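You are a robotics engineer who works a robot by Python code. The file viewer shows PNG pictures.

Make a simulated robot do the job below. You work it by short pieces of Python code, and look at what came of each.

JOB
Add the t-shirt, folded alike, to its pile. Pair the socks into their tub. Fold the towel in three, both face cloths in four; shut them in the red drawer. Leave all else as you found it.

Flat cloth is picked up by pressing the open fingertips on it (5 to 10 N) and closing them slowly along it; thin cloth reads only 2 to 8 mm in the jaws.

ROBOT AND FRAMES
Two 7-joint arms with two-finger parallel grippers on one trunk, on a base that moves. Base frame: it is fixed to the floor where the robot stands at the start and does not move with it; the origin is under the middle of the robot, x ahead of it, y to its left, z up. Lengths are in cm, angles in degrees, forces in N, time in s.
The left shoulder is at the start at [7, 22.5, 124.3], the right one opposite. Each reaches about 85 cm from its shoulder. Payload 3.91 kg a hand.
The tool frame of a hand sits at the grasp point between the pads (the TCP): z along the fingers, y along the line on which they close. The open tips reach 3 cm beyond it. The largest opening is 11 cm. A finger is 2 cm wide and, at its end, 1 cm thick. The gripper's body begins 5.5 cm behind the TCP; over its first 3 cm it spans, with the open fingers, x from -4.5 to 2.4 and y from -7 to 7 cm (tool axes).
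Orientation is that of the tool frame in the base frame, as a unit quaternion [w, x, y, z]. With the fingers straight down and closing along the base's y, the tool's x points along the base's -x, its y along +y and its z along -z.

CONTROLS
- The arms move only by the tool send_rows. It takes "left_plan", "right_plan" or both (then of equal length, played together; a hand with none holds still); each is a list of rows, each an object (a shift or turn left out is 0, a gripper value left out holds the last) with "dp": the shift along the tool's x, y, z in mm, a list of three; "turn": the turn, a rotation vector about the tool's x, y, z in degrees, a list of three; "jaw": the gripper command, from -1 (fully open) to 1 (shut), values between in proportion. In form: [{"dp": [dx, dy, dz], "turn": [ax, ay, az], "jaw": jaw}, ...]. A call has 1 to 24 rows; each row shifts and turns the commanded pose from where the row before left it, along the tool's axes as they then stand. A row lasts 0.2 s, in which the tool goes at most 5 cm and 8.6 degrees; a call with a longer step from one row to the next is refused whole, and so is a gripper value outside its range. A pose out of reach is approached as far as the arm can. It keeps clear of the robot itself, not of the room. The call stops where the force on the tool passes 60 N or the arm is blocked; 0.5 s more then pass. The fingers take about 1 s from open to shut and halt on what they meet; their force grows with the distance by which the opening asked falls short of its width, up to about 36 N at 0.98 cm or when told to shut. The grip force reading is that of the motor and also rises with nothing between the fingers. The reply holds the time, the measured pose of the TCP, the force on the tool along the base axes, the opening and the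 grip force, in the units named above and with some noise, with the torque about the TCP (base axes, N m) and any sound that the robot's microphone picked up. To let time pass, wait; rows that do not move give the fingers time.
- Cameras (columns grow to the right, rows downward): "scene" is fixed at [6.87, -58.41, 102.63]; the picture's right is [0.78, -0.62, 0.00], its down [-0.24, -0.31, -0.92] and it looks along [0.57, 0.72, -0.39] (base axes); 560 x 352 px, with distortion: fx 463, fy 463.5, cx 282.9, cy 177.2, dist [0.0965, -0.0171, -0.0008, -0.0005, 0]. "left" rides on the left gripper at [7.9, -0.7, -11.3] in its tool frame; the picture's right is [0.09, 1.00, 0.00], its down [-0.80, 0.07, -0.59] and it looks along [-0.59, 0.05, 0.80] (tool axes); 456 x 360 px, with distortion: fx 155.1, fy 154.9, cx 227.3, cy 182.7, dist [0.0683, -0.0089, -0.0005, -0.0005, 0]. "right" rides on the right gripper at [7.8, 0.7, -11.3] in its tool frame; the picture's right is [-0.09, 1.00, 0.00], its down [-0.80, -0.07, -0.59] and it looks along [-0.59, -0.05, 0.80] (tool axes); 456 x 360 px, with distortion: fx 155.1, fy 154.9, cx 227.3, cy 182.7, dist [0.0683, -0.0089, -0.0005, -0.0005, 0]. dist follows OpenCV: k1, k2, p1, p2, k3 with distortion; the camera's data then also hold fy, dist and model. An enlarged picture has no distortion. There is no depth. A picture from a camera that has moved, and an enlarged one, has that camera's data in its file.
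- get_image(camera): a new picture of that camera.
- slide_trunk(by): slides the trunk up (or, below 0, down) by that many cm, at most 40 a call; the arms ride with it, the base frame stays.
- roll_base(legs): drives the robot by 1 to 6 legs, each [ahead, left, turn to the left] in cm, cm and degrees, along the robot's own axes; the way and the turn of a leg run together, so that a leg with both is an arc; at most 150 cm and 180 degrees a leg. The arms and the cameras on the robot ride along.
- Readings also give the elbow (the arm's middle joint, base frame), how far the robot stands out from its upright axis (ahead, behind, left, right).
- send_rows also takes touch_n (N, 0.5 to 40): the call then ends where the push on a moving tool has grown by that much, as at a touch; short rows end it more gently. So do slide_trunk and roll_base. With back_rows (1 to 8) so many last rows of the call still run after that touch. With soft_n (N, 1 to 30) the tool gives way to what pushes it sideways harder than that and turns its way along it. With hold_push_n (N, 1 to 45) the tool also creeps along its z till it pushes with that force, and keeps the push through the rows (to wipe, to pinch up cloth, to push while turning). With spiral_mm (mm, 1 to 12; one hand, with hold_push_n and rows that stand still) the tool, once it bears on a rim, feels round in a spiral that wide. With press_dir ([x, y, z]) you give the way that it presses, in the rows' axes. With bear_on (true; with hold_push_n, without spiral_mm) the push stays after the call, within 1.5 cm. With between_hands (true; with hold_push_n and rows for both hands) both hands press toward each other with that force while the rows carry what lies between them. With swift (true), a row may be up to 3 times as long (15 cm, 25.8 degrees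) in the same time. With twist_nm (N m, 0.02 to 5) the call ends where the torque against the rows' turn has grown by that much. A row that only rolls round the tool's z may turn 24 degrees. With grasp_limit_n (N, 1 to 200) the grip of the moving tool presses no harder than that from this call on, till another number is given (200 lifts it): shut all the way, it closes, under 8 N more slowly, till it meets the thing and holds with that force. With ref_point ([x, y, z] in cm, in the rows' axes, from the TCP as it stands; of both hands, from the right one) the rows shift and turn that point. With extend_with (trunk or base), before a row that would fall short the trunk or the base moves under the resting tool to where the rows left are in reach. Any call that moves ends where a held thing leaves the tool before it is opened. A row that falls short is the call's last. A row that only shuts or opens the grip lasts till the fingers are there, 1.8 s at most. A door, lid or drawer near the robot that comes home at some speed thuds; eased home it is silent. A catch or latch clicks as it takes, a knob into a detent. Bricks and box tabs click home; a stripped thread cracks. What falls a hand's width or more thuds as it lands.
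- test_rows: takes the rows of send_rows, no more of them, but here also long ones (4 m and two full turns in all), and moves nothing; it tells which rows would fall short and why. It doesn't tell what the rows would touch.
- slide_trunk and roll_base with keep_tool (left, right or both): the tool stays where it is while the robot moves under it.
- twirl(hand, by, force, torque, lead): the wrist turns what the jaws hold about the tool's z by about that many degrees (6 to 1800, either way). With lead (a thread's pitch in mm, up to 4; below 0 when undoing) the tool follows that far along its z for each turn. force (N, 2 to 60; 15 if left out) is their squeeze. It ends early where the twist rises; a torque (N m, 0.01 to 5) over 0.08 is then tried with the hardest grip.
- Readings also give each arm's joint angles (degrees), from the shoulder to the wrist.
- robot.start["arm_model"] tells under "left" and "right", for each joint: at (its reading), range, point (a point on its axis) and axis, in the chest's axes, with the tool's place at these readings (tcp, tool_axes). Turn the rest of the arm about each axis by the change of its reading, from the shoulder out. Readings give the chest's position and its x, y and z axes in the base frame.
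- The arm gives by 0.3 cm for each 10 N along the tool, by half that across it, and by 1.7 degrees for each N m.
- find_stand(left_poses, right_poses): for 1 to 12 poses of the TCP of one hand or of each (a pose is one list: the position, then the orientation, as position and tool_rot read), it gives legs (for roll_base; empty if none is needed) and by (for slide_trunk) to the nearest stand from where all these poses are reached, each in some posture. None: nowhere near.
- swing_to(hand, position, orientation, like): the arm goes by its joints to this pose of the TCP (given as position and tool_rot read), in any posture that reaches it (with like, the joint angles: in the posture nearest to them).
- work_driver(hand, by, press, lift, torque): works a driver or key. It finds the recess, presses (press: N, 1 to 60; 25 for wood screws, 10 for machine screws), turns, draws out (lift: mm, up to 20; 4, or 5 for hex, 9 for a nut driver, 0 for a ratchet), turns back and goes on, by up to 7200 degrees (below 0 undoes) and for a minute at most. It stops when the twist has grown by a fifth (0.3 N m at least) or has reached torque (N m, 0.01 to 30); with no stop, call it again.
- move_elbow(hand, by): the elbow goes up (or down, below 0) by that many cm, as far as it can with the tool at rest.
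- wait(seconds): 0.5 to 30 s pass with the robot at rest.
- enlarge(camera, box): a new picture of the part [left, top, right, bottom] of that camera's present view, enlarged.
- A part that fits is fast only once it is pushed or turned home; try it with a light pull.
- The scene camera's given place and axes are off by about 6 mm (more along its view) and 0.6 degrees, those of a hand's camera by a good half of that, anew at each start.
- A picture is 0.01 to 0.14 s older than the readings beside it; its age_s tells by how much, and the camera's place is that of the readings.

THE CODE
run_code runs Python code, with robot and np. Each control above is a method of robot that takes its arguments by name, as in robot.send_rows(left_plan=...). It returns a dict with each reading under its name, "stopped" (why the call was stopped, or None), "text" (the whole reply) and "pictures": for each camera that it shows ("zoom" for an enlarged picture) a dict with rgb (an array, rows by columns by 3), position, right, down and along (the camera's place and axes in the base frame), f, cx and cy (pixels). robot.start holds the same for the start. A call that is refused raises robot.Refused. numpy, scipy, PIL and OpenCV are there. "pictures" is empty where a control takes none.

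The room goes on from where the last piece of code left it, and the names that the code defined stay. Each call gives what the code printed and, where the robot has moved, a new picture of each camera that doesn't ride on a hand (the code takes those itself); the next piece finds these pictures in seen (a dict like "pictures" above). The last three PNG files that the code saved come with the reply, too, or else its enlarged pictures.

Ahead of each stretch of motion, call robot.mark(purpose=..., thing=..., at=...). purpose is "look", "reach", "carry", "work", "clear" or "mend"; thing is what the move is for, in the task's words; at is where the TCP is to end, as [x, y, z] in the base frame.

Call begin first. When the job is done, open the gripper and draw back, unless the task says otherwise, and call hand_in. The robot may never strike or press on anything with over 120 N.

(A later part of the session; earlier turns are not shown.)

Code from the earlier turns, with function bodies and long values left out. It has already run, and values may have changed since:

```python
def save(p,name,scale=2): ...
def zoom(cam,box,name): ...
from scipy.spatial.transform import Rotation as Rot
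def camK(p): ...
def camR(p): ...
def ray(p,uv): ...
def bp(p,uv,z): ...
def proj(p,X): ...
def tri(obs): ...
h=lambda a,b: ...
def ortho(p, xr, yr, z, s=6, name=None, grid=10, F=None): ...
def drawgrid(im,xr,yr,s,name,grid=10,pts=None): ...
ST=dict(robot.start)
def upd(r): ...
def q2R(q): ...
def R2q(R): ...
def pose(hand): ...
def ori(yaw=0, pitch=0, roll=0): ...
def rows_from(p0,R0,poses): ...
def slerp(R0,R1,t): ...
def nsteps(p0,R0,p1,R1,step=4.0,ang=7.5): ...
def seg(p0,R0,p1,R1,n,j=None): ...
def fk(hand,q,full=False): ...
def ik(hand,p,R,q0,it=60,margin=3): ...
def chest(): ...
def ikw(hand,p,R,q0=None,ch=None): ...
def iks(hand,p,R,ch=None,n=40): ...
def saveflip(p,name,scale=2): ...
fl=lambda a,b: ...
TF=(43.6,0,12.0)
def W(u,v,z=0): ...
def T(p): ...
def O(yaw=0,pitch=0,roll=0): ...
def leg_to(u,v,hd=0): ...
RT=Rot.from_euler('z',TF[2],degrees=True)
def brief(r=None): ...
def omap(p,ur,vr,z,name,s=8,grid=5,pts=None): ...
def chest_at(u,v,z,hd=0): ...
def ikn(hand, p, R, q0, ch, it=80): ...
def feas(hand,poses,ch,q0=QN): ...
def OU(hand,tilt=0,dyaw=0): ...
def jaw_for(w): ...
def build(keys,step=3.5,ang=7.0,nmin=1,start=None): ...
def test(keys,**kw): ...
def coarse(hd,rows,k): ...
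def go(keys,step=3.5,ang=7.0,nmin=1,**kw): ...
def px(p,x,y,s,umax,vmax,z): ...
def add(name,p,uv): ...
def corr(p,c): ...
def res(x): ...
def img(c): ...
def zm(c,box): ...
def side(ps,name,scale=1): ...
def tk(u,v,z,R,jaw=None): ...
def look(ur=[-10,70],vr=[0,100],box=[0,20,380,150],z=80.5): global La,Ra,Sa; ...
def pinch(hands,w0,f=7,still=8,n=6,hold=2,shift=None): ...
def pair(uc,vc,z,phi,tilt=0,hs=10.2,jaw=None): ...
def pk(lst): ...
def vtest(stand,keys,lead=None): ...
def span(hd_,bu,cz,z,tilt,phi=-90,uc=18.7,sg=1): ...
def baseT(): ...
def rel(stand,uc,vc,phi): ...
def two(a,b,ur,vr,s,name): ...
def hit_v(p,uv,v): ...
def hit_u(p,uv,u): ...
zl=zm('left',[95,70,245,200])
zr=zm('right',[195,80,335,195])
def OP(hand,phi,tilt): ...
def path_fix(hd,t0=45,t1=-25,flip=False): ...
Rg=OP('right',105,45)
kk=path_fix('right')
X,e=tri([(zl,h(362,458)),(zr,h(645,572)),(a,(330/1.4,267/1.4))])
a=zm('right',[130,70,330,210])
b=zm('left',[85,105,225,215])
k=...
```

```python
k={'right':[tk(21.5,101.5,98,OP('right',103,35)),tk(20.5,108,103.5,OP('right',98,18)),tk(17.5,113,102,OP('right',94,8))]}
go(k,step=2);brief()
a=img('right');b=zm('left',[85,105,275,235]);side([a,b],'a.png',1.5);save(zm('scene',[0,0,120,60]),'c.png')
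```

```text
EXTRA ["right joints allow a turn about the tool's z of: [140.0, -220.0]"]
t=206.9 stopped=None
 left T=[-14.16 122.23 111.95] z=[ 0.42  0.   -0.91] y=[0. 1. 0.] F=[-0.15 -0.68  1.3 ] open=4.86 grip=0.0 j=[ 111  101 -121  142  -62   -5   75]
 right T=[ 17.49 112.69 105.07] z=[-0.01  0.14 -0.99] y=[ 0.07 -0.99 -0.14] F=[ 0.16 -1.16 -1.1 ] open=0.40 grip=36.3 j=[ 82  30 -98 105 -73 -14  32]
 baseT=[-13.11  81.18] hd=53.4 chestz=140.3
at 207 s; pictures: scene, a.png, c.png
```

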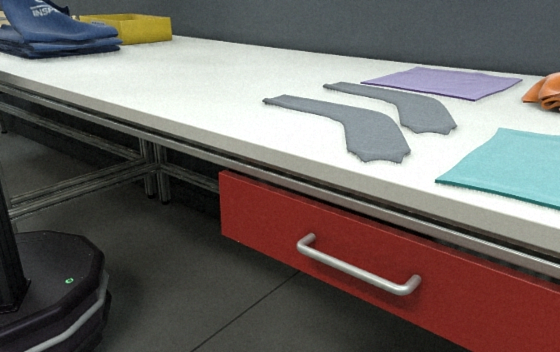

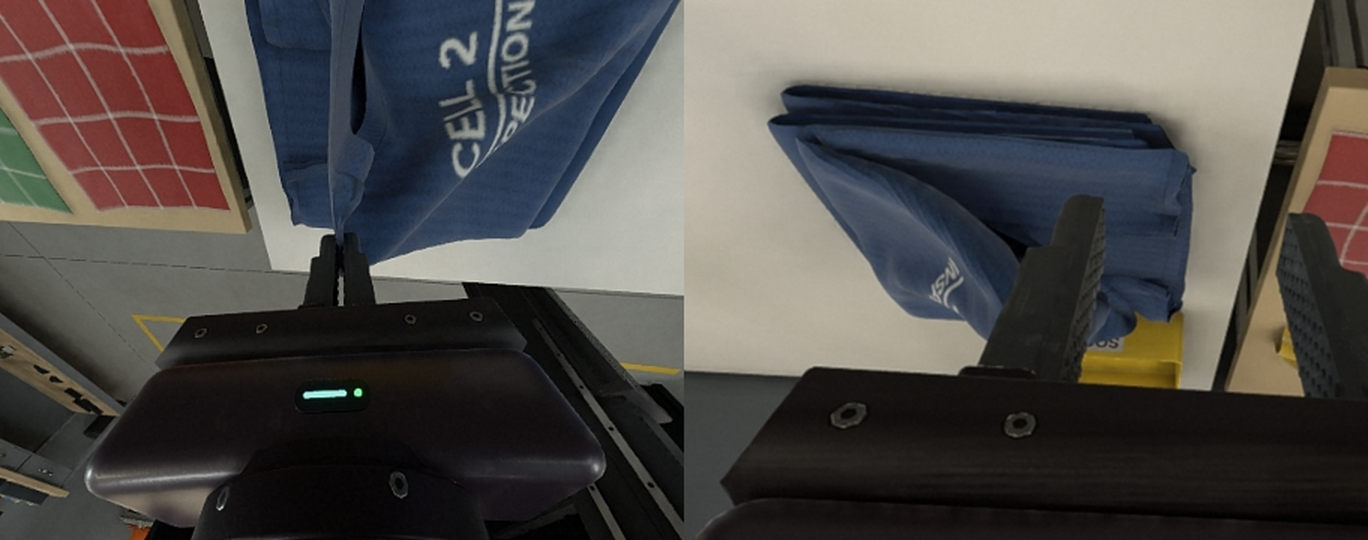

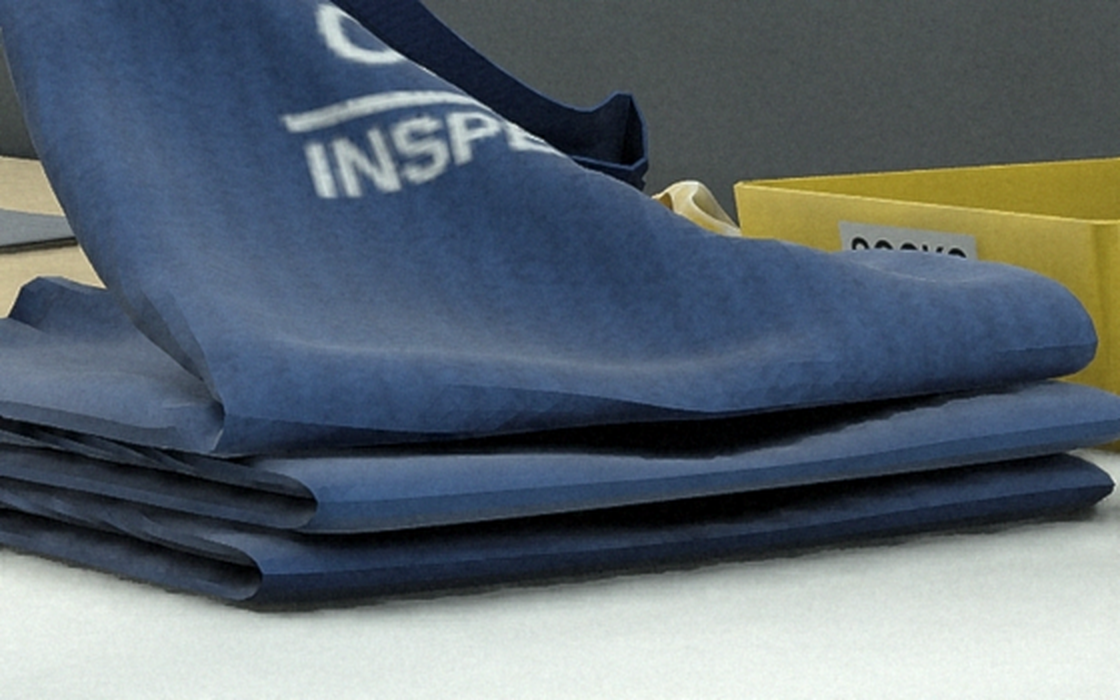

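```python
k={'right':[tk(14.5,117,95.5,OP('right',90,-3)),tk(12.6,119.3,88,OP('right',88,-14))]}
if 'every' in test(k,step=1.8):
    go(k,step=1.8);brief()
    a=img('right');b=zm('left',[85,105,275,235]);side([a,b],'a.png',1.5);save(zm('scene',[0,0,120,60]),'c.png');omap(a,[0,45],[85,130],87,'b.png',14)
```

```text
10 rows: every row is in reach
EXTRA ["right joints allow a turn about the tool's z of: [170.0, -210.0]"]
t=210.4 stopped=None
 left T=[-14.13 122.22 111.96] z=[ 0.42  0.   -0.91] y=[0. 1. 0.] F=[0.21 0.98 0.2 ] open=4.86 grip=0.0 j=[ 111  101 -121  143  -62   -5   75]
 right T=[ 12.66 119.95  90.85] z=[-0.01 -0.24 -0.97] y=[-0.04 -0.97  0.24] F=[ 2.25 -1.91  0.3 ] open=0.37 grip=35.8 j=[  71  -16 -120   34  -74   13   21]
 baseT=[-13.11  81.18] hd=53.4 chestz=140.3
at 211 s; pictures: scene, a.png, c.png, b.png
```

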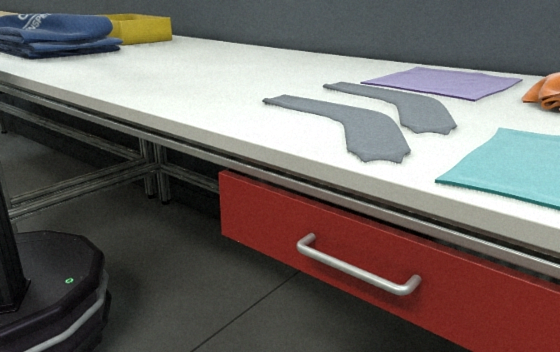

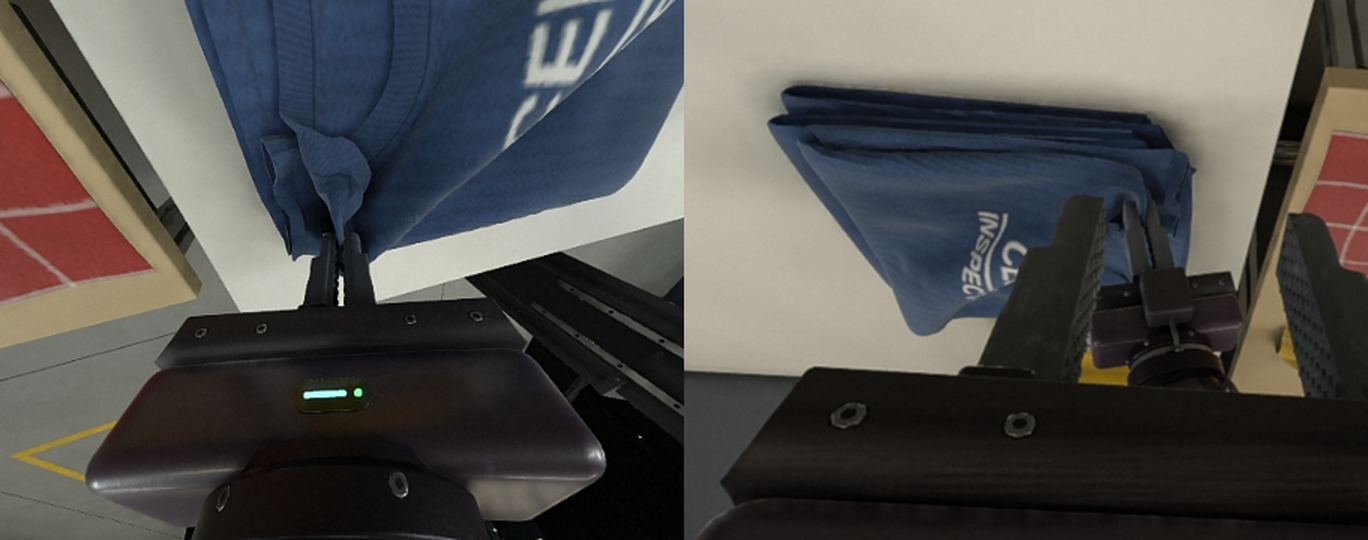

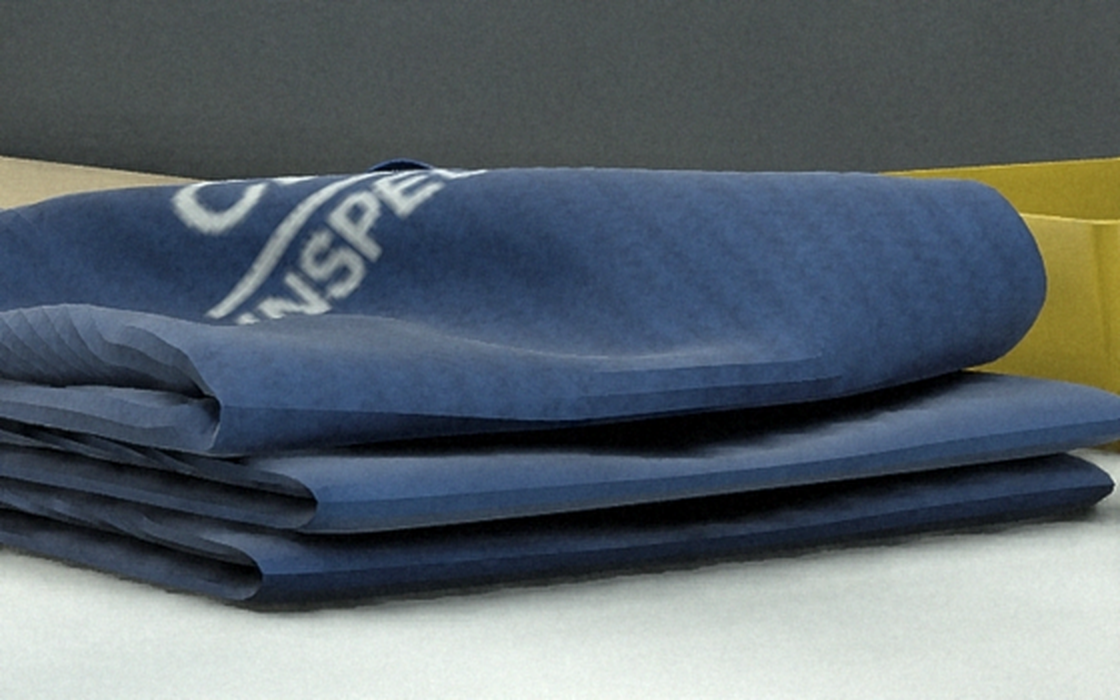

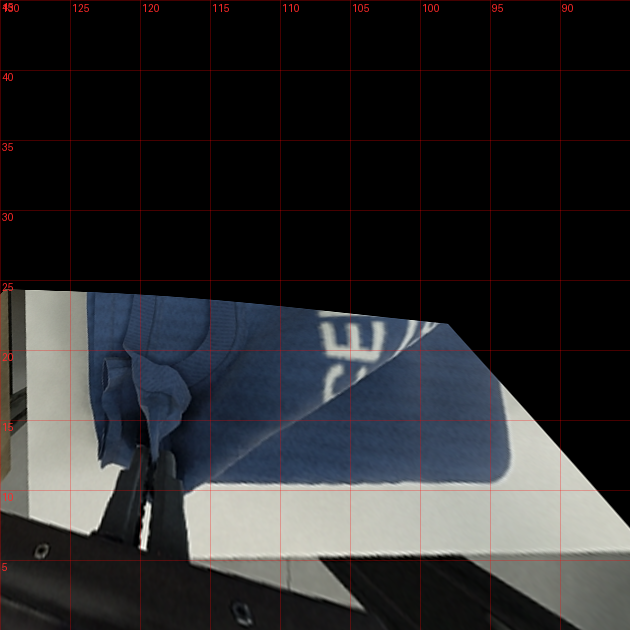

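```python
robot.mark(purpose='clear',thing='the t-shirt on its pile',at=list(W(27,106,112)))
go({'right':[tk(12.6,119.4,88.2,OP('right',88,-14),jaw_for(2.5)),tk(12.6,120,89.3,OP('right',88,-11),jaw_for(4.5)),tk(13.5,120,93,OP('right',88,-4),jaw_for(5))]},step=1.3)
k={'right':[(17,116,103,OP('right',90,0)),(25,107,113,OP('right',90,0))]}
if 'every' in test(k): go(k)
brief()
zr=zm('right',[110,0,350,200]);zl=zm('left',[85,105,275,235]);side([zr,zl],'a.png',1.5);zs=zm('scene',[0,0,120,60]);save(zs,'c.png');omap(zr,[0,45],[80,130],87,'b.png',16)
```

```text
EXTRA ["right joints allow a turn about the tool's z of: [150.0, -230.0]"]
7 rows: every row is in reach
EXTRA ["right joints allow a turn about the tool's z of: [140.0, -210.0]"]
t=215.4 stopped=None
 left T=[-14.13 122.22 111.96] z=[ 0.42  0.   -0.91] y=[0. 1. 0.] F=[1.42 2.36 0.7 ] open=4.86 grip=0.2 j=[ 111  101 -121  142  -62   -5   74]
 right T=[ 25.03 106.97 112.97] z=[ 0.01 -0.   -1.  ] y=[ 0. -1.  0.] F=[-1.81 -1.76 -0.6 ] open=4.84 grip=0.1 j=[ 110   38 -116  113  -72    9   36]
 baseT=[-13.11  81.18] hd=53.4 chestz=140.4
at 215 s; pictures: scene, a.png, c.png, b.png
```

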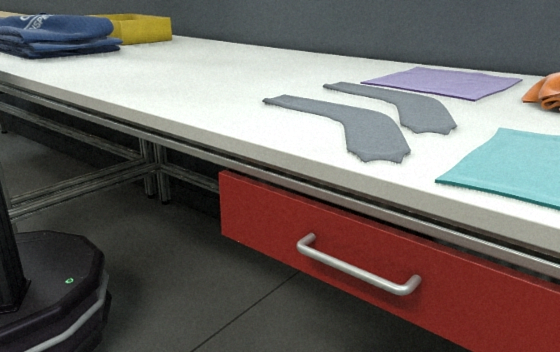

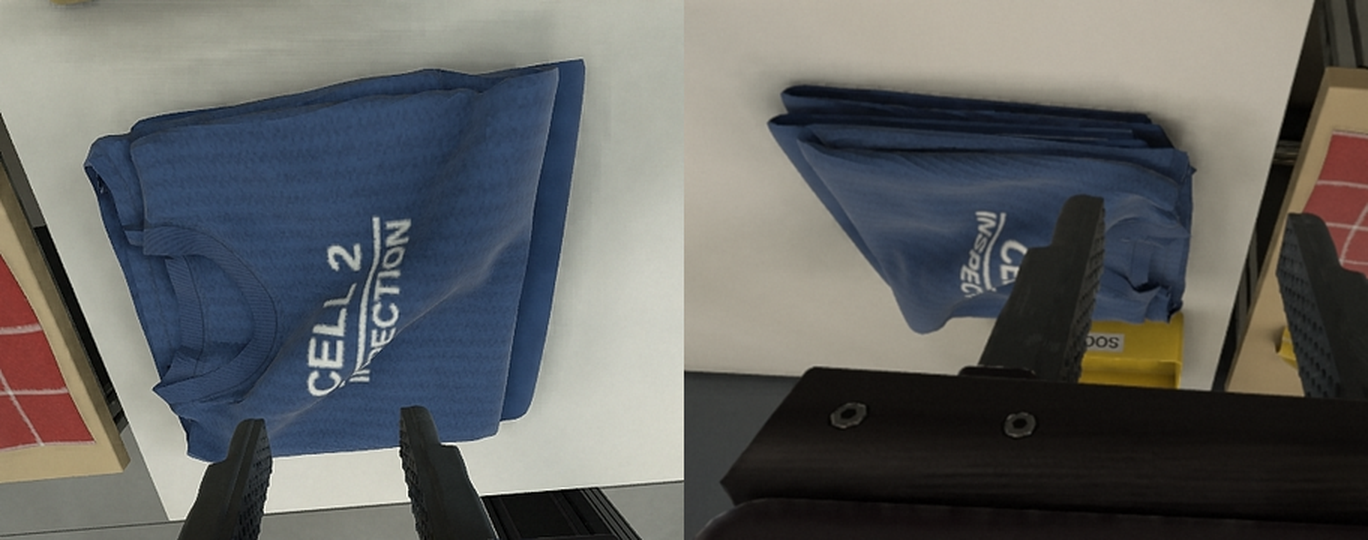

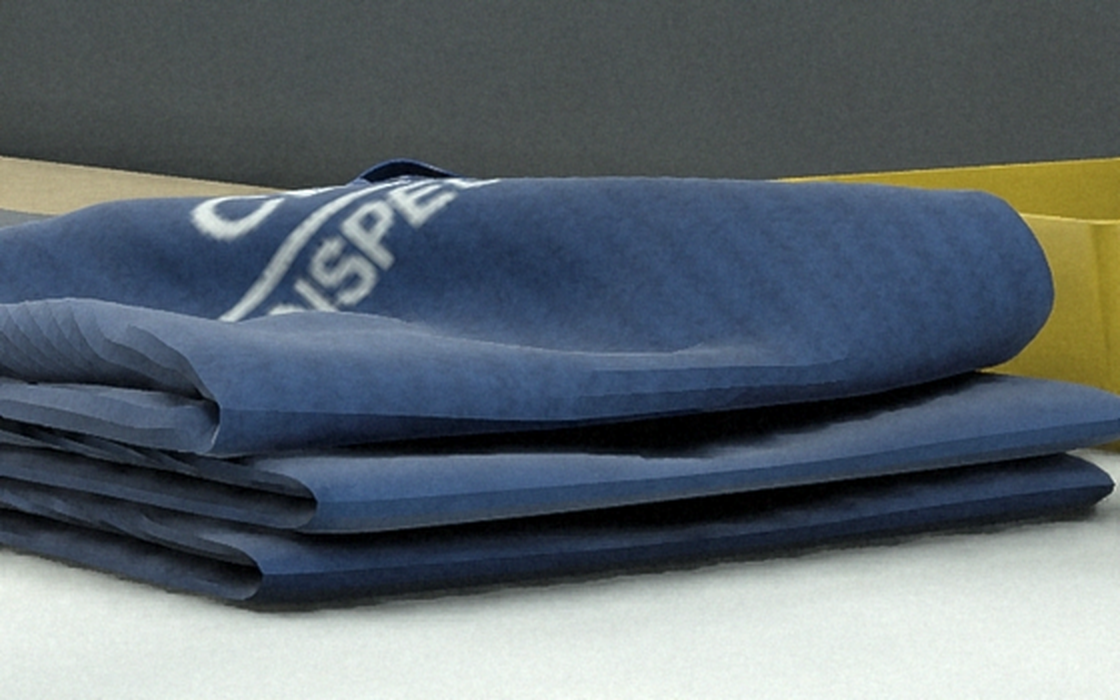

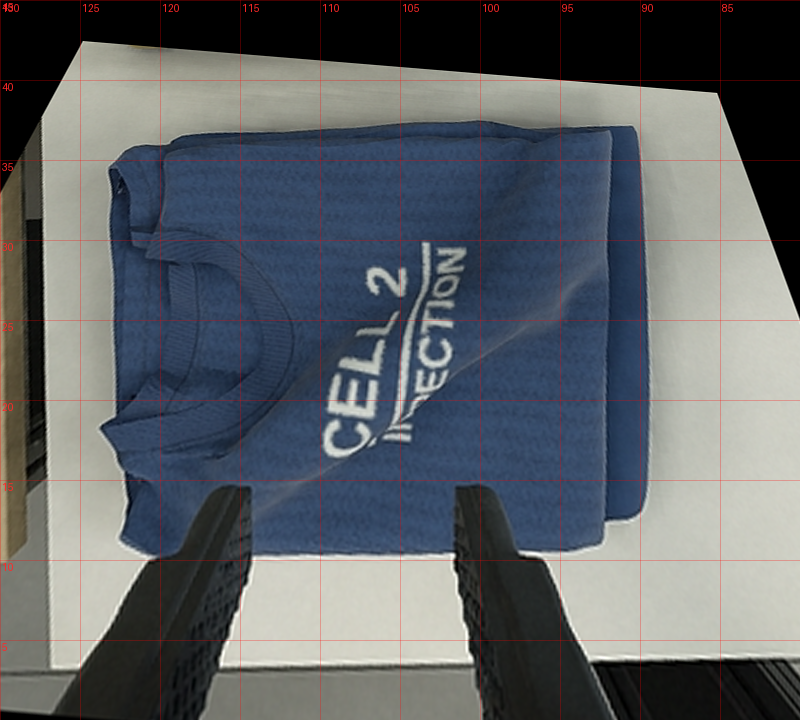

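```python
for bv in(94,97):
  for hd_ in (45,53):
    print(bv,hd_,vtest((-14,bv,hd_,140.4),pk([pair(23.5,125,93,90,-35,10.6),pair(23.5,118,87.5,90,-35,10.6),pair(23.5,117,97,90,-15,10.8),pair(23.5,121.5,87.5,90,-25,10.8),pair(23.5,125,91,90,-25,10.8)])))
zr=zm('right',[130,20,230,190]);save(zr,'a.png');zl=zm('left',[185,125,275,225]);save(zl,'b.png')
```

```text
94 45 right [0, 1, 2, 3, 4] (joint 3 at its end (1 is at the shoulder); sh)
94 53 right [0, 1, 3, 4] (joint 3, 5 at its end (1 is at the shoulder);)
97 45 right [0, 1, 3, 4] (joint 3, 5 at its end (1 is at the shoulder);)
97 53 right [0, 1] (joint 3, 5 at its end (1 is at the shoulder);)
at 215 s; pictures: scene, a.png, b.png
```

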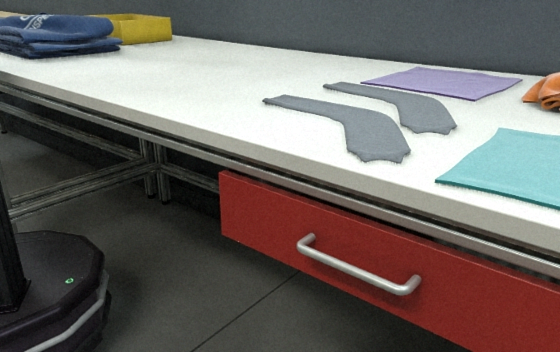

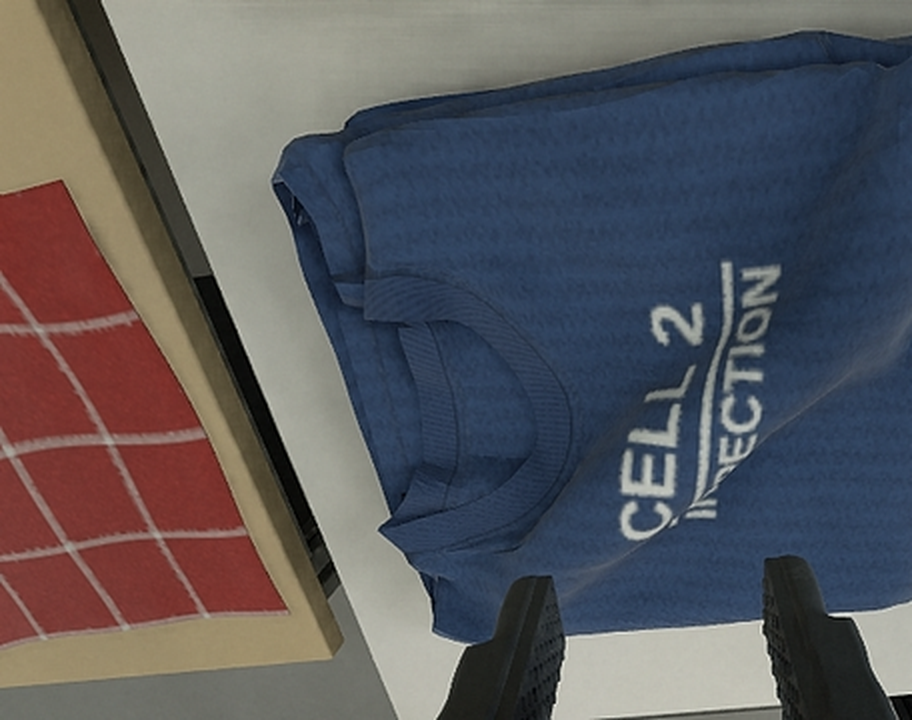

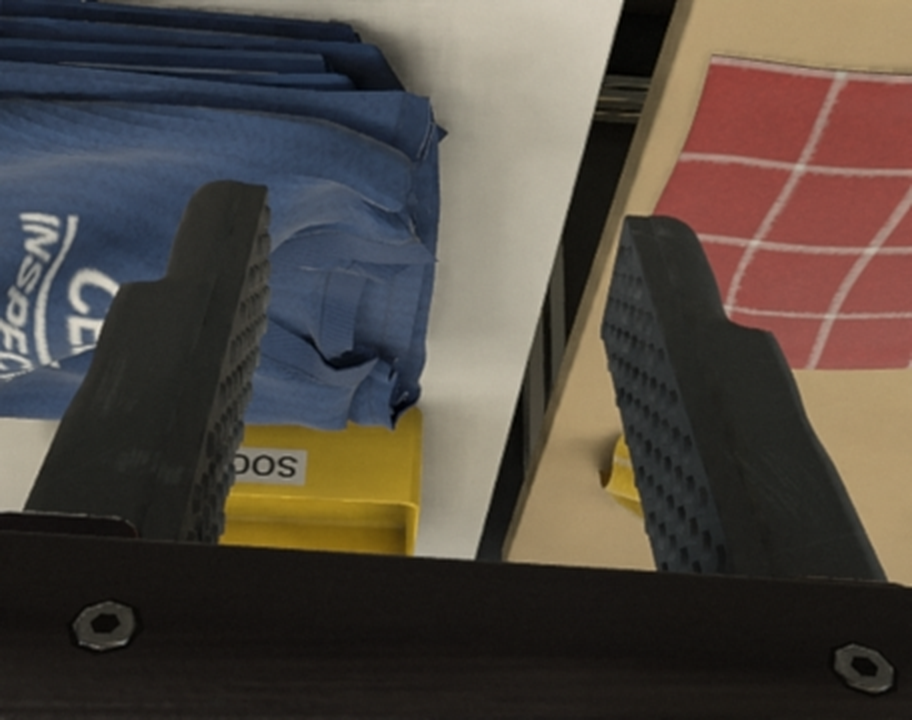

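```python
for nm,o in dict(farC=[(zr,h(345,150)),(zl,h(347,425))],colF=[(zr,h(365,290)),(zl,h(378,360))],colN=[(zr,h(380,528)),(zl,h(436,262))],near=[(zr,h(435,632)),(zl,h(415,160))],hemF=[(zr,h(274,182)),(zl,h(396,422))],
  N=[(zr,h(779,268)),(zl,h(0,378))],I=[(zr,h(715,517)),(zl,h(22,213))],C=[(zr,h(645,540)),(zl,h(95,268))]).items():
    X,e=tri(o);print(nm,T(X),e)
for st in[(-13,96,53,140.4),(-13,96,53,132),(-13,92,53,128),(-12,96,65,134)]:
    print(st,vtest(st,{'right':[tk(33,124,92,OP('right',90,-30)),tk(33,118.5,86.5,OP('right',90,-30)),tk(33,120,93,OP('right',90,-20)),tk(33.5,122,87.5,OP('right',90,-25)),tk(33.5,124,91,OP('right',90,-20))]}))
```

```text
farC [ 35.37 119.79  86.96] [2.1, 1.3]
colF [ 30.05 121.36  85.31] [2.4, 1.9]
colN [ 18.27 123.92  86.64] [1.2, 1.3]
near [ 11.09 122.54  86.67] [0.1, 0.1]
hemF [ 34.49 122.98  87.1 ] [0.9, 0.5]
N [ 29.51 100.97  88.56] [2.1, 1.8]
I [ 17.23 104.41  86.42] [0.5, 0.7]
C [ 17.33 108.34  89.16] [0.3, 0.4]
(-13, 96, 53, 140.4) right [0] (joint 3 at its end (1 is at the shoulder); sh)
(-13, 96, 53, 132) ok
(-13, 92, 53, 128) right [0] (joint 3, 5 at its end (1 is at the shoulder);)
(-12, 96, 65, 134) ok
at 215 s; pictures: scene
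```

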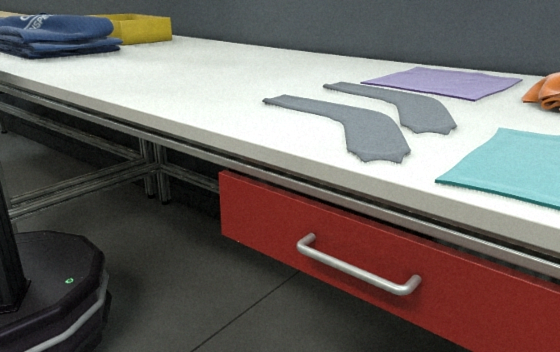

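```python
robot.mark(purpose='mend',thing='the t-shirt (draw the far shoulder flat)',at=list(W(34.8,116.5,88.5)))
Rg=Rot.from_euler('x',8,degrees=True);Rg=RT*Rg*RT.inv()*OU('right',-4)
print(RT.inv().apply(Rg.apply([0,0,1])))
k={'right':[tk(33,114,97,slerp(OP('right',90,0),Rg,0.8),jaw_for(5.4)),tk(35,116.4,89,Rg)]}
print(vtest((-13.1,81.2,53.4,140.4),{'right':k['right']+[tk(35,116.5,85.4,Rg),tk(34,119,90,Rg),tk(34,119.7,86,Rg)]}))
if 'every' in test(k):
    go(k);brief()
    a=zm('right',[130,60,330,220]);save(a,'a.png');b=zm('left',[185,125,275,225]);save(b,'b.png')
```

```text
[-0.07  0.14 -0.99]
ok
13 rows: every row is in reach
EXTRA ["right joints allow a turn about the tool's z of: [230.0, -280.0]"]
t=218.6 stopped=None
 left T=[-14.16 122.18 111.97] z=[ 0.42  0.   -0.91] y=[0. 1. 0.] F=[0.69 1.8  1.6 ] open=4.86 grip=0.0 j=[ 111  102 -121  142  -62   -5   74]
 right T=[ 35.11 116.02  91.96] z=[-0.08  0.14 -0.99] y=[-1.   -0.01  0.08] F=[-1.94  0.   -0.8 ] open=5.46 grip=0.1 j=[  75   28 -110   62  -51    4   91]
 baseT=[-13.11  81.18] hd=53.4 chestz=140.4
at 219 s; pictures: scene, a.png, b.png
```

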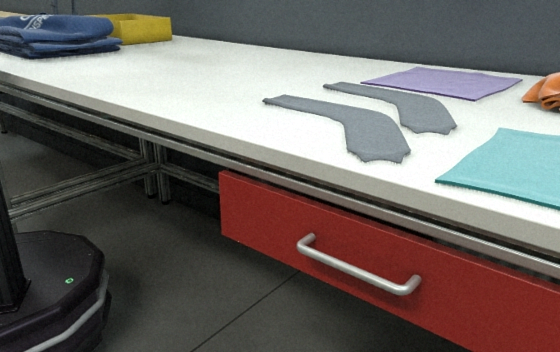

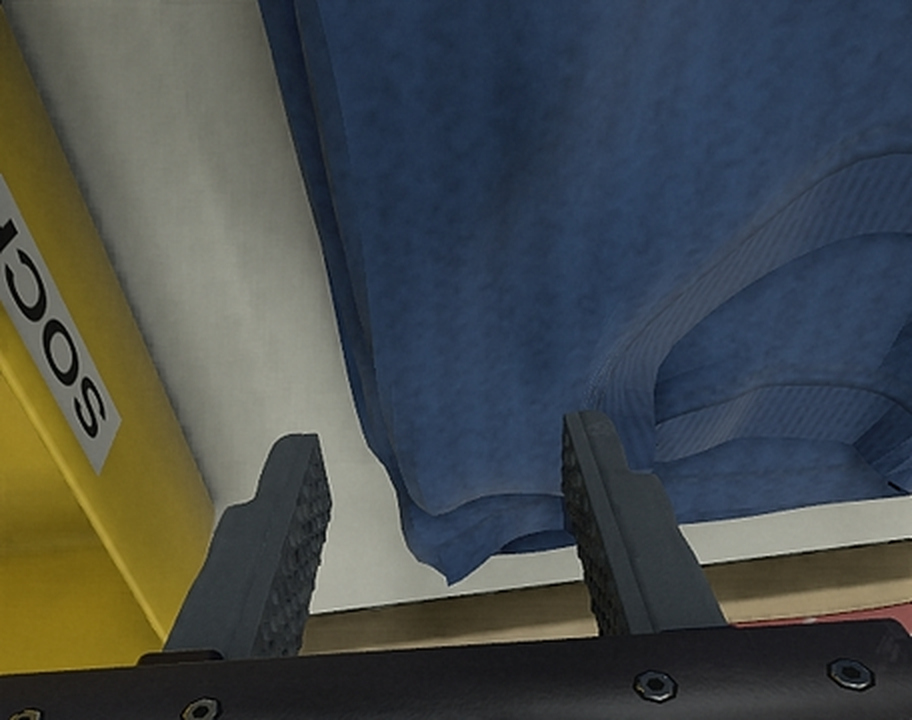

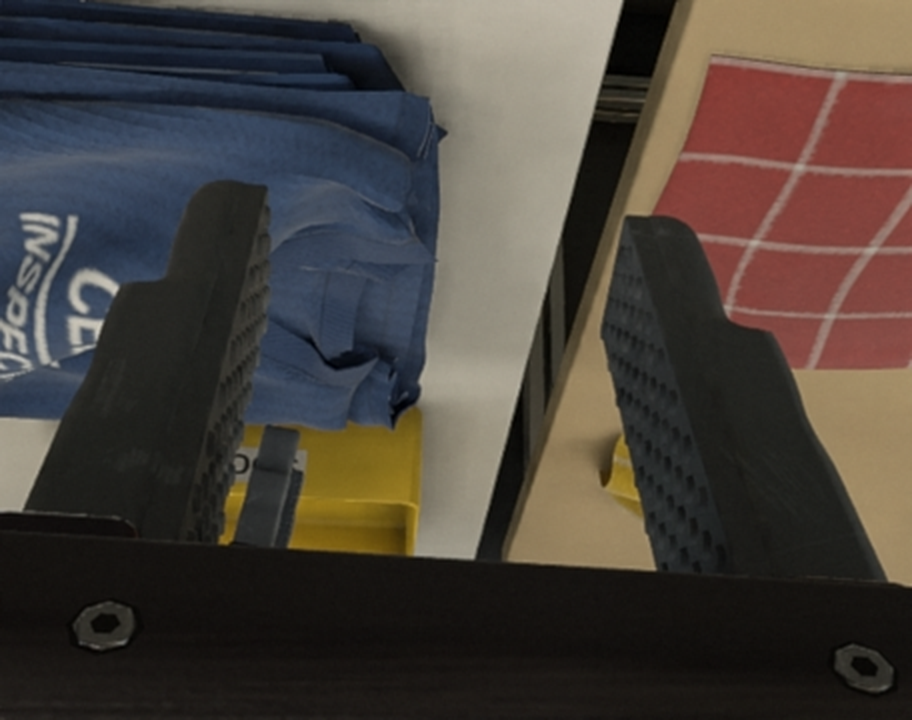

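```python
X,e=tri([(zr,h(345,150)),(a,h(425,515))]);print(T(X),e)
X,e=tri([(zr,h(274,182)),(a,h(450,583))]);print('hem',T(X),e)
go({'right':[tk(34.8,116.8,85.5,Rg)]},step=1.5)
go({'right':[tk(33.4,116.8,85.5,Rg,1.0)]},nmin=6)
upd(robot.send_rows(right_plan=[{'jaw':1.0}]));brief()
a=zm('right',[130,60,330,220]);save(a,'a.png');b=zm('left',[185,125,275,225]);save(b,'b.png')
```

```text
[ 35.38 119.45  87.45] [1.2, 1.4]
hem [ 34.74 123.33  86.52] [3.2, 3.3]
EXTRA ["right joints allow a turn about the tool's z of: [230.0, -280.0]"]
EXTRA ["right joints allow a turn about the tool's z of: [220.0, -290.0]"]
t=222.3 stopped=None
 left T=[-14.14 122.23 111.95] z=[ 0.42  0.   -0.91] y=[0. 1. 0.] F=[1.14 1.5  2.4 ] open=4.86 grip=0.2 j=[ 111  102 -121  142  -62   -5   75]
 right T=[ 33.53 116.31  88.45] z=[-0.06  0.14 -0.99] y=[-1.   -0.01  0.06] F=[0.35 1.15 0.7 ] open=0.42 grip=21.7 j=[  72   23 -113   58  -48    4   92]
 baseT=[-13.11  81.18] hd=53.4 chestz=140.3
at 223 s; pictures: scene, a.png, b.png
```

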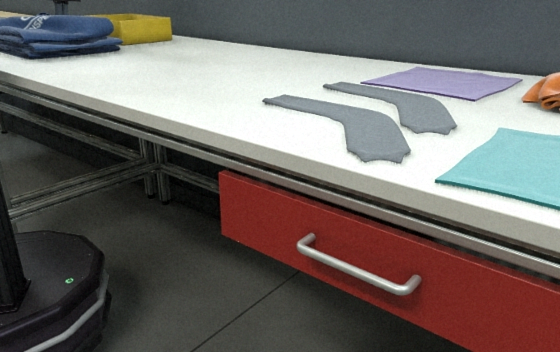

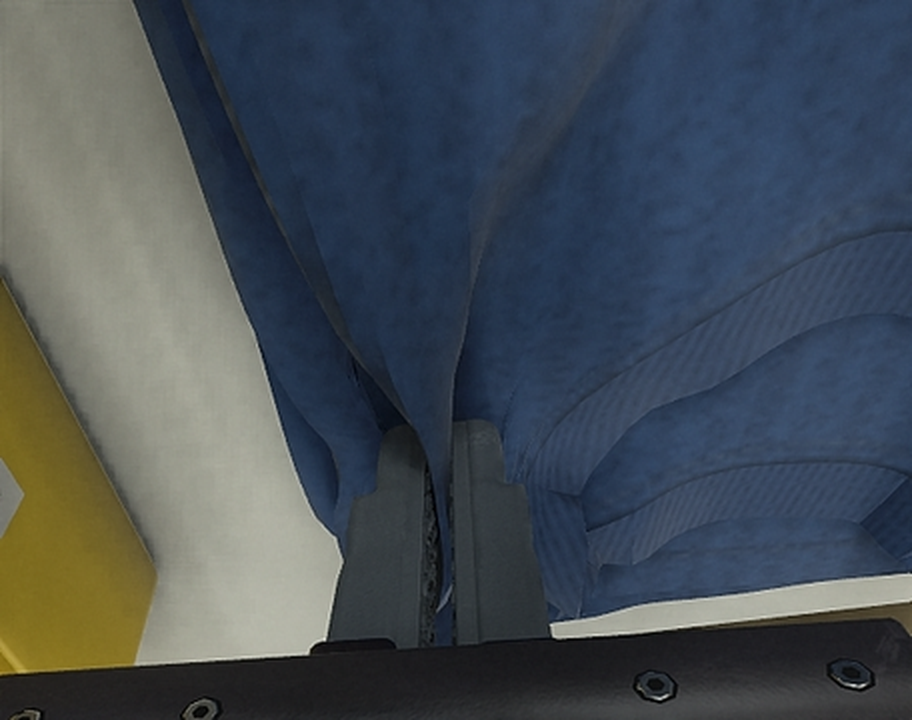

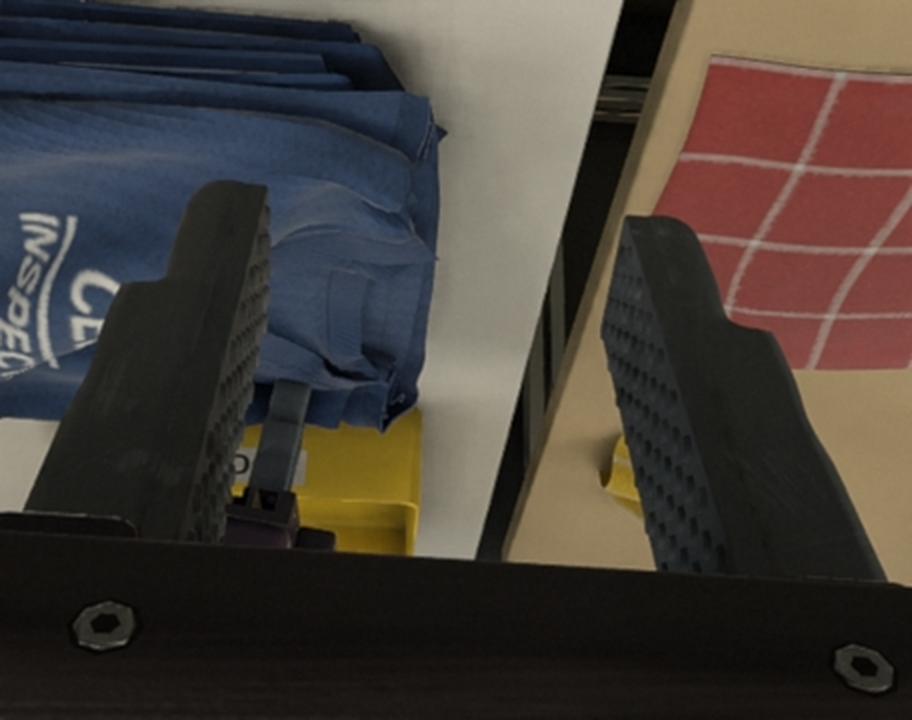

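```python
go({'right':[tk(33.5,117.8,89,Rg),tk(33.9,119.8,89,Rg),tk(34.1,120.2,86,Rg)]},step=1.0);brief()
a=img('right');b=zm('left',[85,105,275,235]);side([a,b],'a.png',1.5);save(zm('scene',[0,0,120,60]),'c.png')
```

```text
EXTRA ["right joints allow a turn about the tool's z of: [230.0, -290.0]"]
t=228.0 stopped=None
 left T=[-14.15 122.25 111.95] z=[ 0.42  0.   -0.91] y=[0. 1. 0.] F=[1.17 1.18 2.  ] open=4.86 grip=0.0 j=[ 111  102 -121  142  -62   -5   75]
 right T=[ 34.32 119.81  88.98] z=[-0.07  0.14 -0.99] y=[-1.   -0.01  0.07] F=[ 0.74 -2.3   3.2 ] open=0.37 grip=36.1 j=[  71   16 -112   46  -50    9   88]
 baseT=[-13.11  81.18] hd=53.4 chestz=140.3
at 228 s; pictures: scene, a.png, c.png
```

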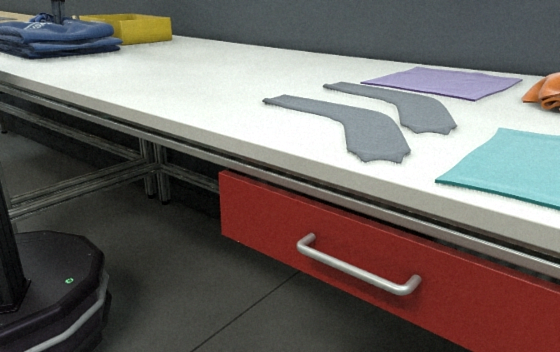

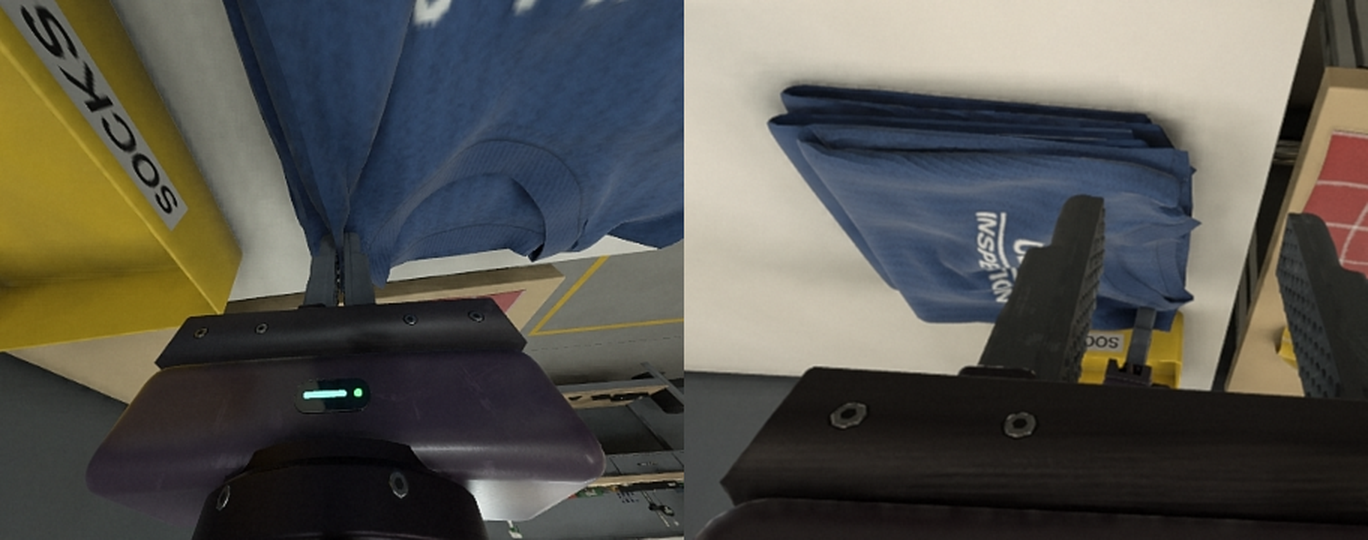

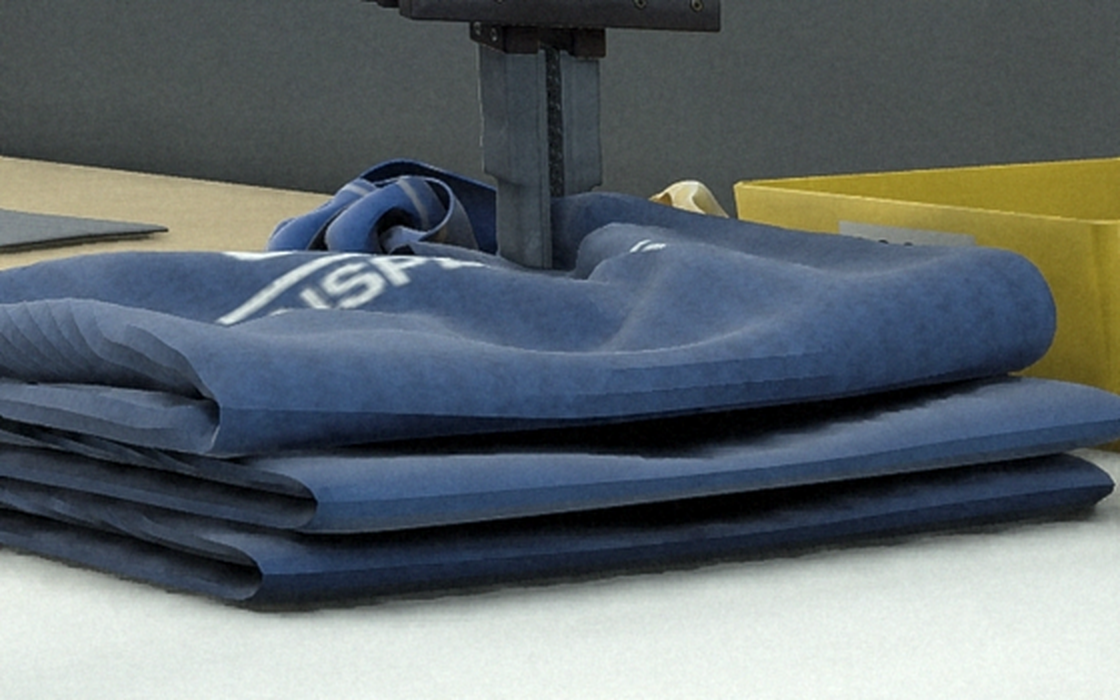

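```python
robot.mark(purpose='clear',thing='the t-shirt on its pile',at=list(W(26,106,112)))
go({'right':[tk(34.5,120.2,86.2,Rg,jaw_for(2.5)),tk(35.2,120.2,87.5,Rg,jaw_for(4.5)),tk(35,119,92,Rg,jaw_for(5))]},step=1.3)
k={'right':[(24,106,113,OP('right',30,0))]}
if 'every' in test(k): go(k)
brief()
zr=zm('right',[90,0,370,220]);zl=zm('left',[85,105,275,235]);side([zr,zl],'a.png',1.5);zs=zm('scene',[0,0,120,60]);save(zs,'c.png');omap(zr,[0,45],[80,130],86.5,'b.png',16)
```

```text
EXTRA ["right joints allow a turn about the tool's z of: [250.0, -290.0]"]
8 rows: every row is in reach
EXTRA ["right joints allow a turn about the tool's z of: [70.0, -280.0]"]
t=232.1 stopped=None
 left T=[-14.08 122.26 111.95] z=[ 0.42  0.   -0.91] y=[0. 1. 0.] F=[2.14 0.46 1.8 ] open=4.86 grip=0.1 j=[ 111  101 -121  142  -62   -5   74]
 right T=[ 24.17 106.03 112.98] z=[-0.  0. -1.] y=[-0.87 -0.5   0.  ] F=[-1.89 -0.21 -0.9 ] open=4.97 grip=0.2 j=[ 110   40 -116  116  -72    8   98]
 baseT=[-13.11  81.18] hd=53.4 chestz=140.5
at 232 s; pictures: scene, a.png, c.png, b.png
```

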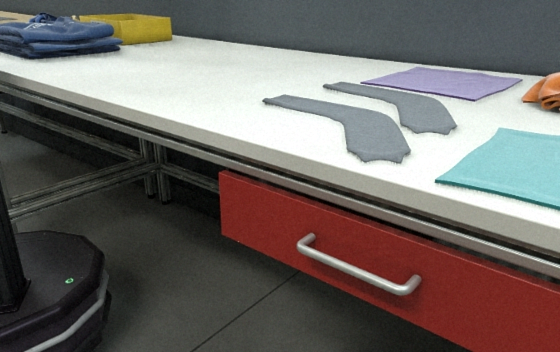

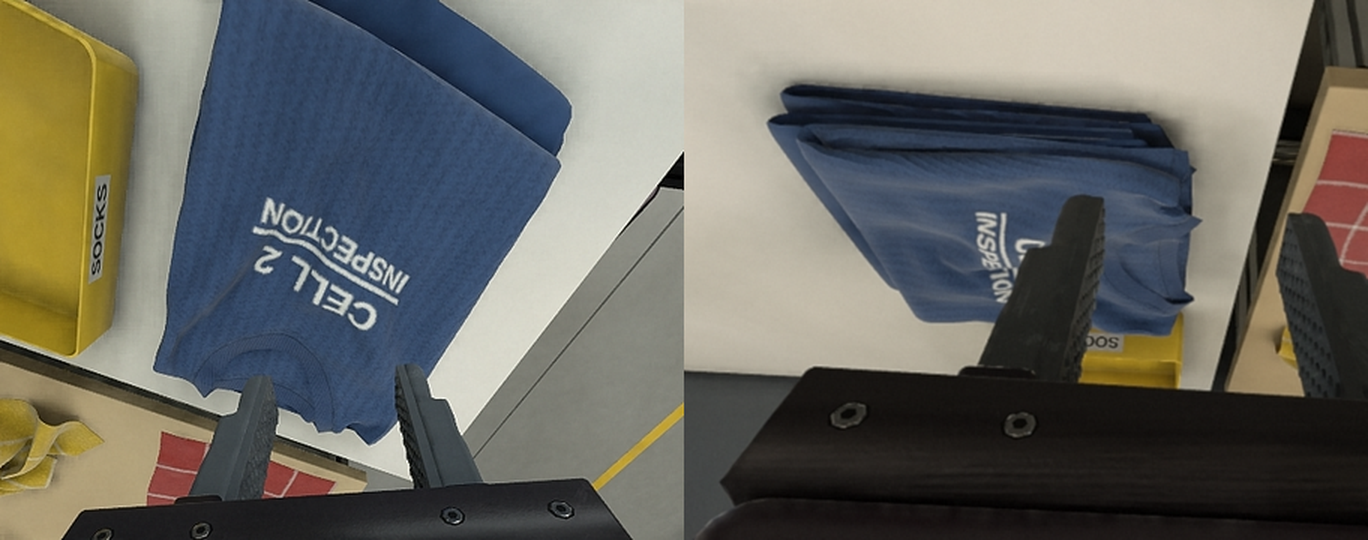

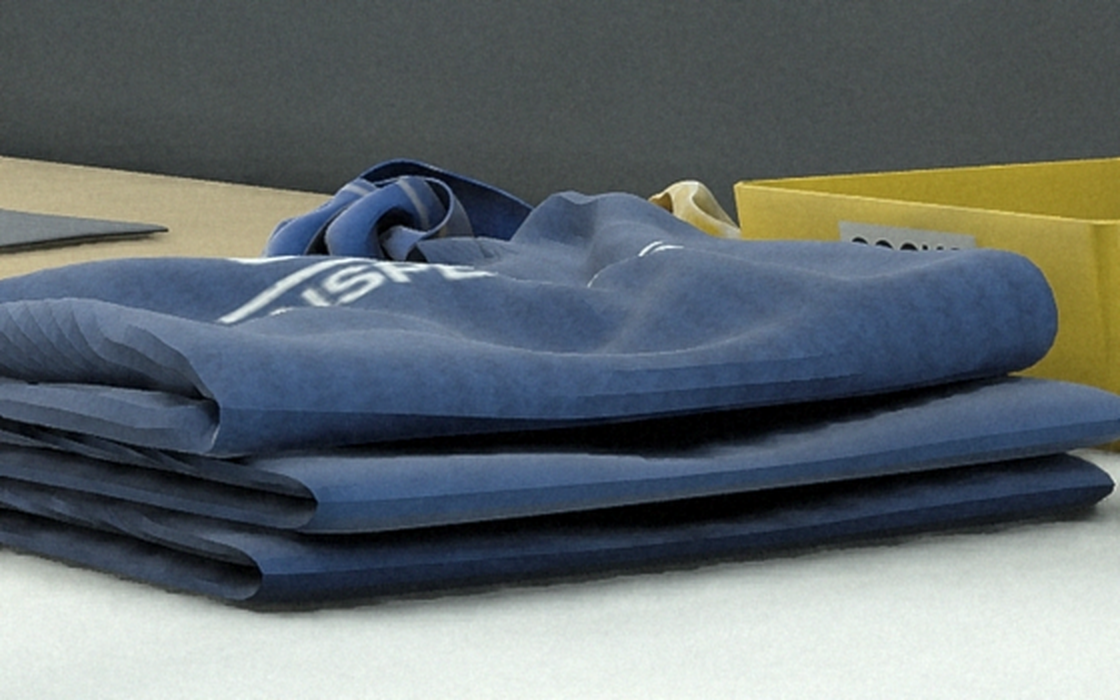

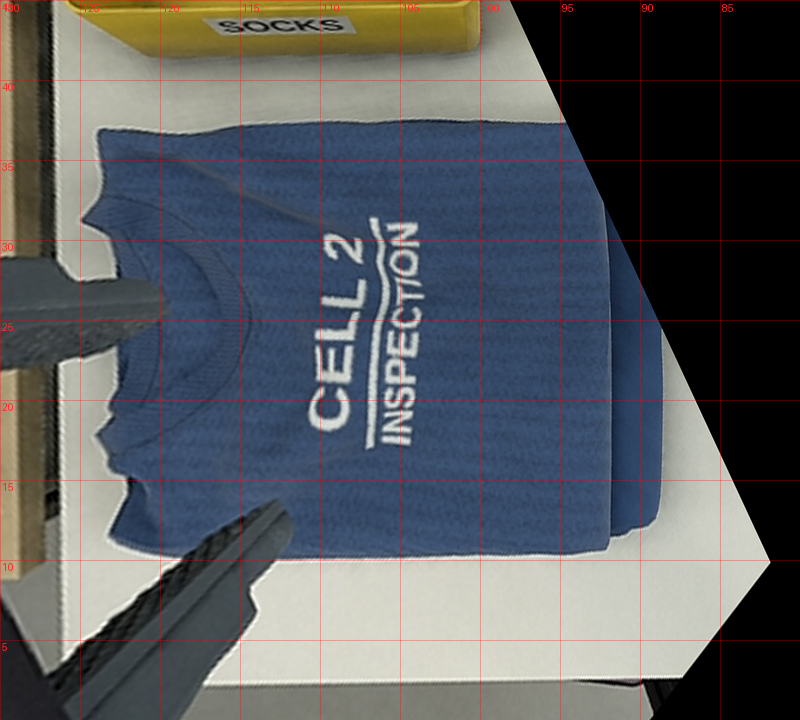

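```python
def legs_to(u,v,hd,n=2):
    b=list(ST['robot x, y, heading']);u0,v0,h0=baseT();out=[]
    for i in range(1,n+1):
        s_=i/n;uu,vv,hh=u0+(u-u0)*s_,v0+(v-v0)*s_,h0+(hd-h0)*s_
        out.append(leg_to(uu,vv,hh));w=W(uu,vv);ST['robot x, y, heading']=[w[0],w[1],hh+TF[2]]
    ST['robot x, y, heading']=b;return out
robot.mark(purpose='reach',thing='the far sock (cuff and toe)',at=list(W(40,8,83.3)))
r=upd(robot.roll_base(legs=legs_to(-14,-6,0)));print(r['stopped']);brief()
La=img('left');Ra=img('right');side([La,Ra],'a.png',1.4)
two(ortho(La,[-2,56],[-32,18],80.4,12,F=TF),ortho(Ra,[-2,56],[-32,18],80.4,12,F=TF),[-2,56],[-32,18],12,'b.png')
```

```text
None
t=237.7 stopped=None
 left T=[ 18.38  20.44 111.99] z=[ 0.25 -0.33 -0.91] y=[0.8 0.6 0. ] F=[ 2.13 -0.56  0.5 ] open=4.86 grip=0.0 j=[ 111  101 -121  142  -62   -5   74]
 right T=[ 28.49 -19.88 112.99] z=[-0.  0. -1.] y=[-0.92  0.39  0.  ] F=[ 0.03  1.12 -0.9 ] open=4.97 grip=0.0 j=[ 110   40 -116  116  -72    8   98]
 baseT=[-14.04  -5.13] hd=0.4 chestz=140.5
at 238 s; pictures: scene, a.png, b.png
```

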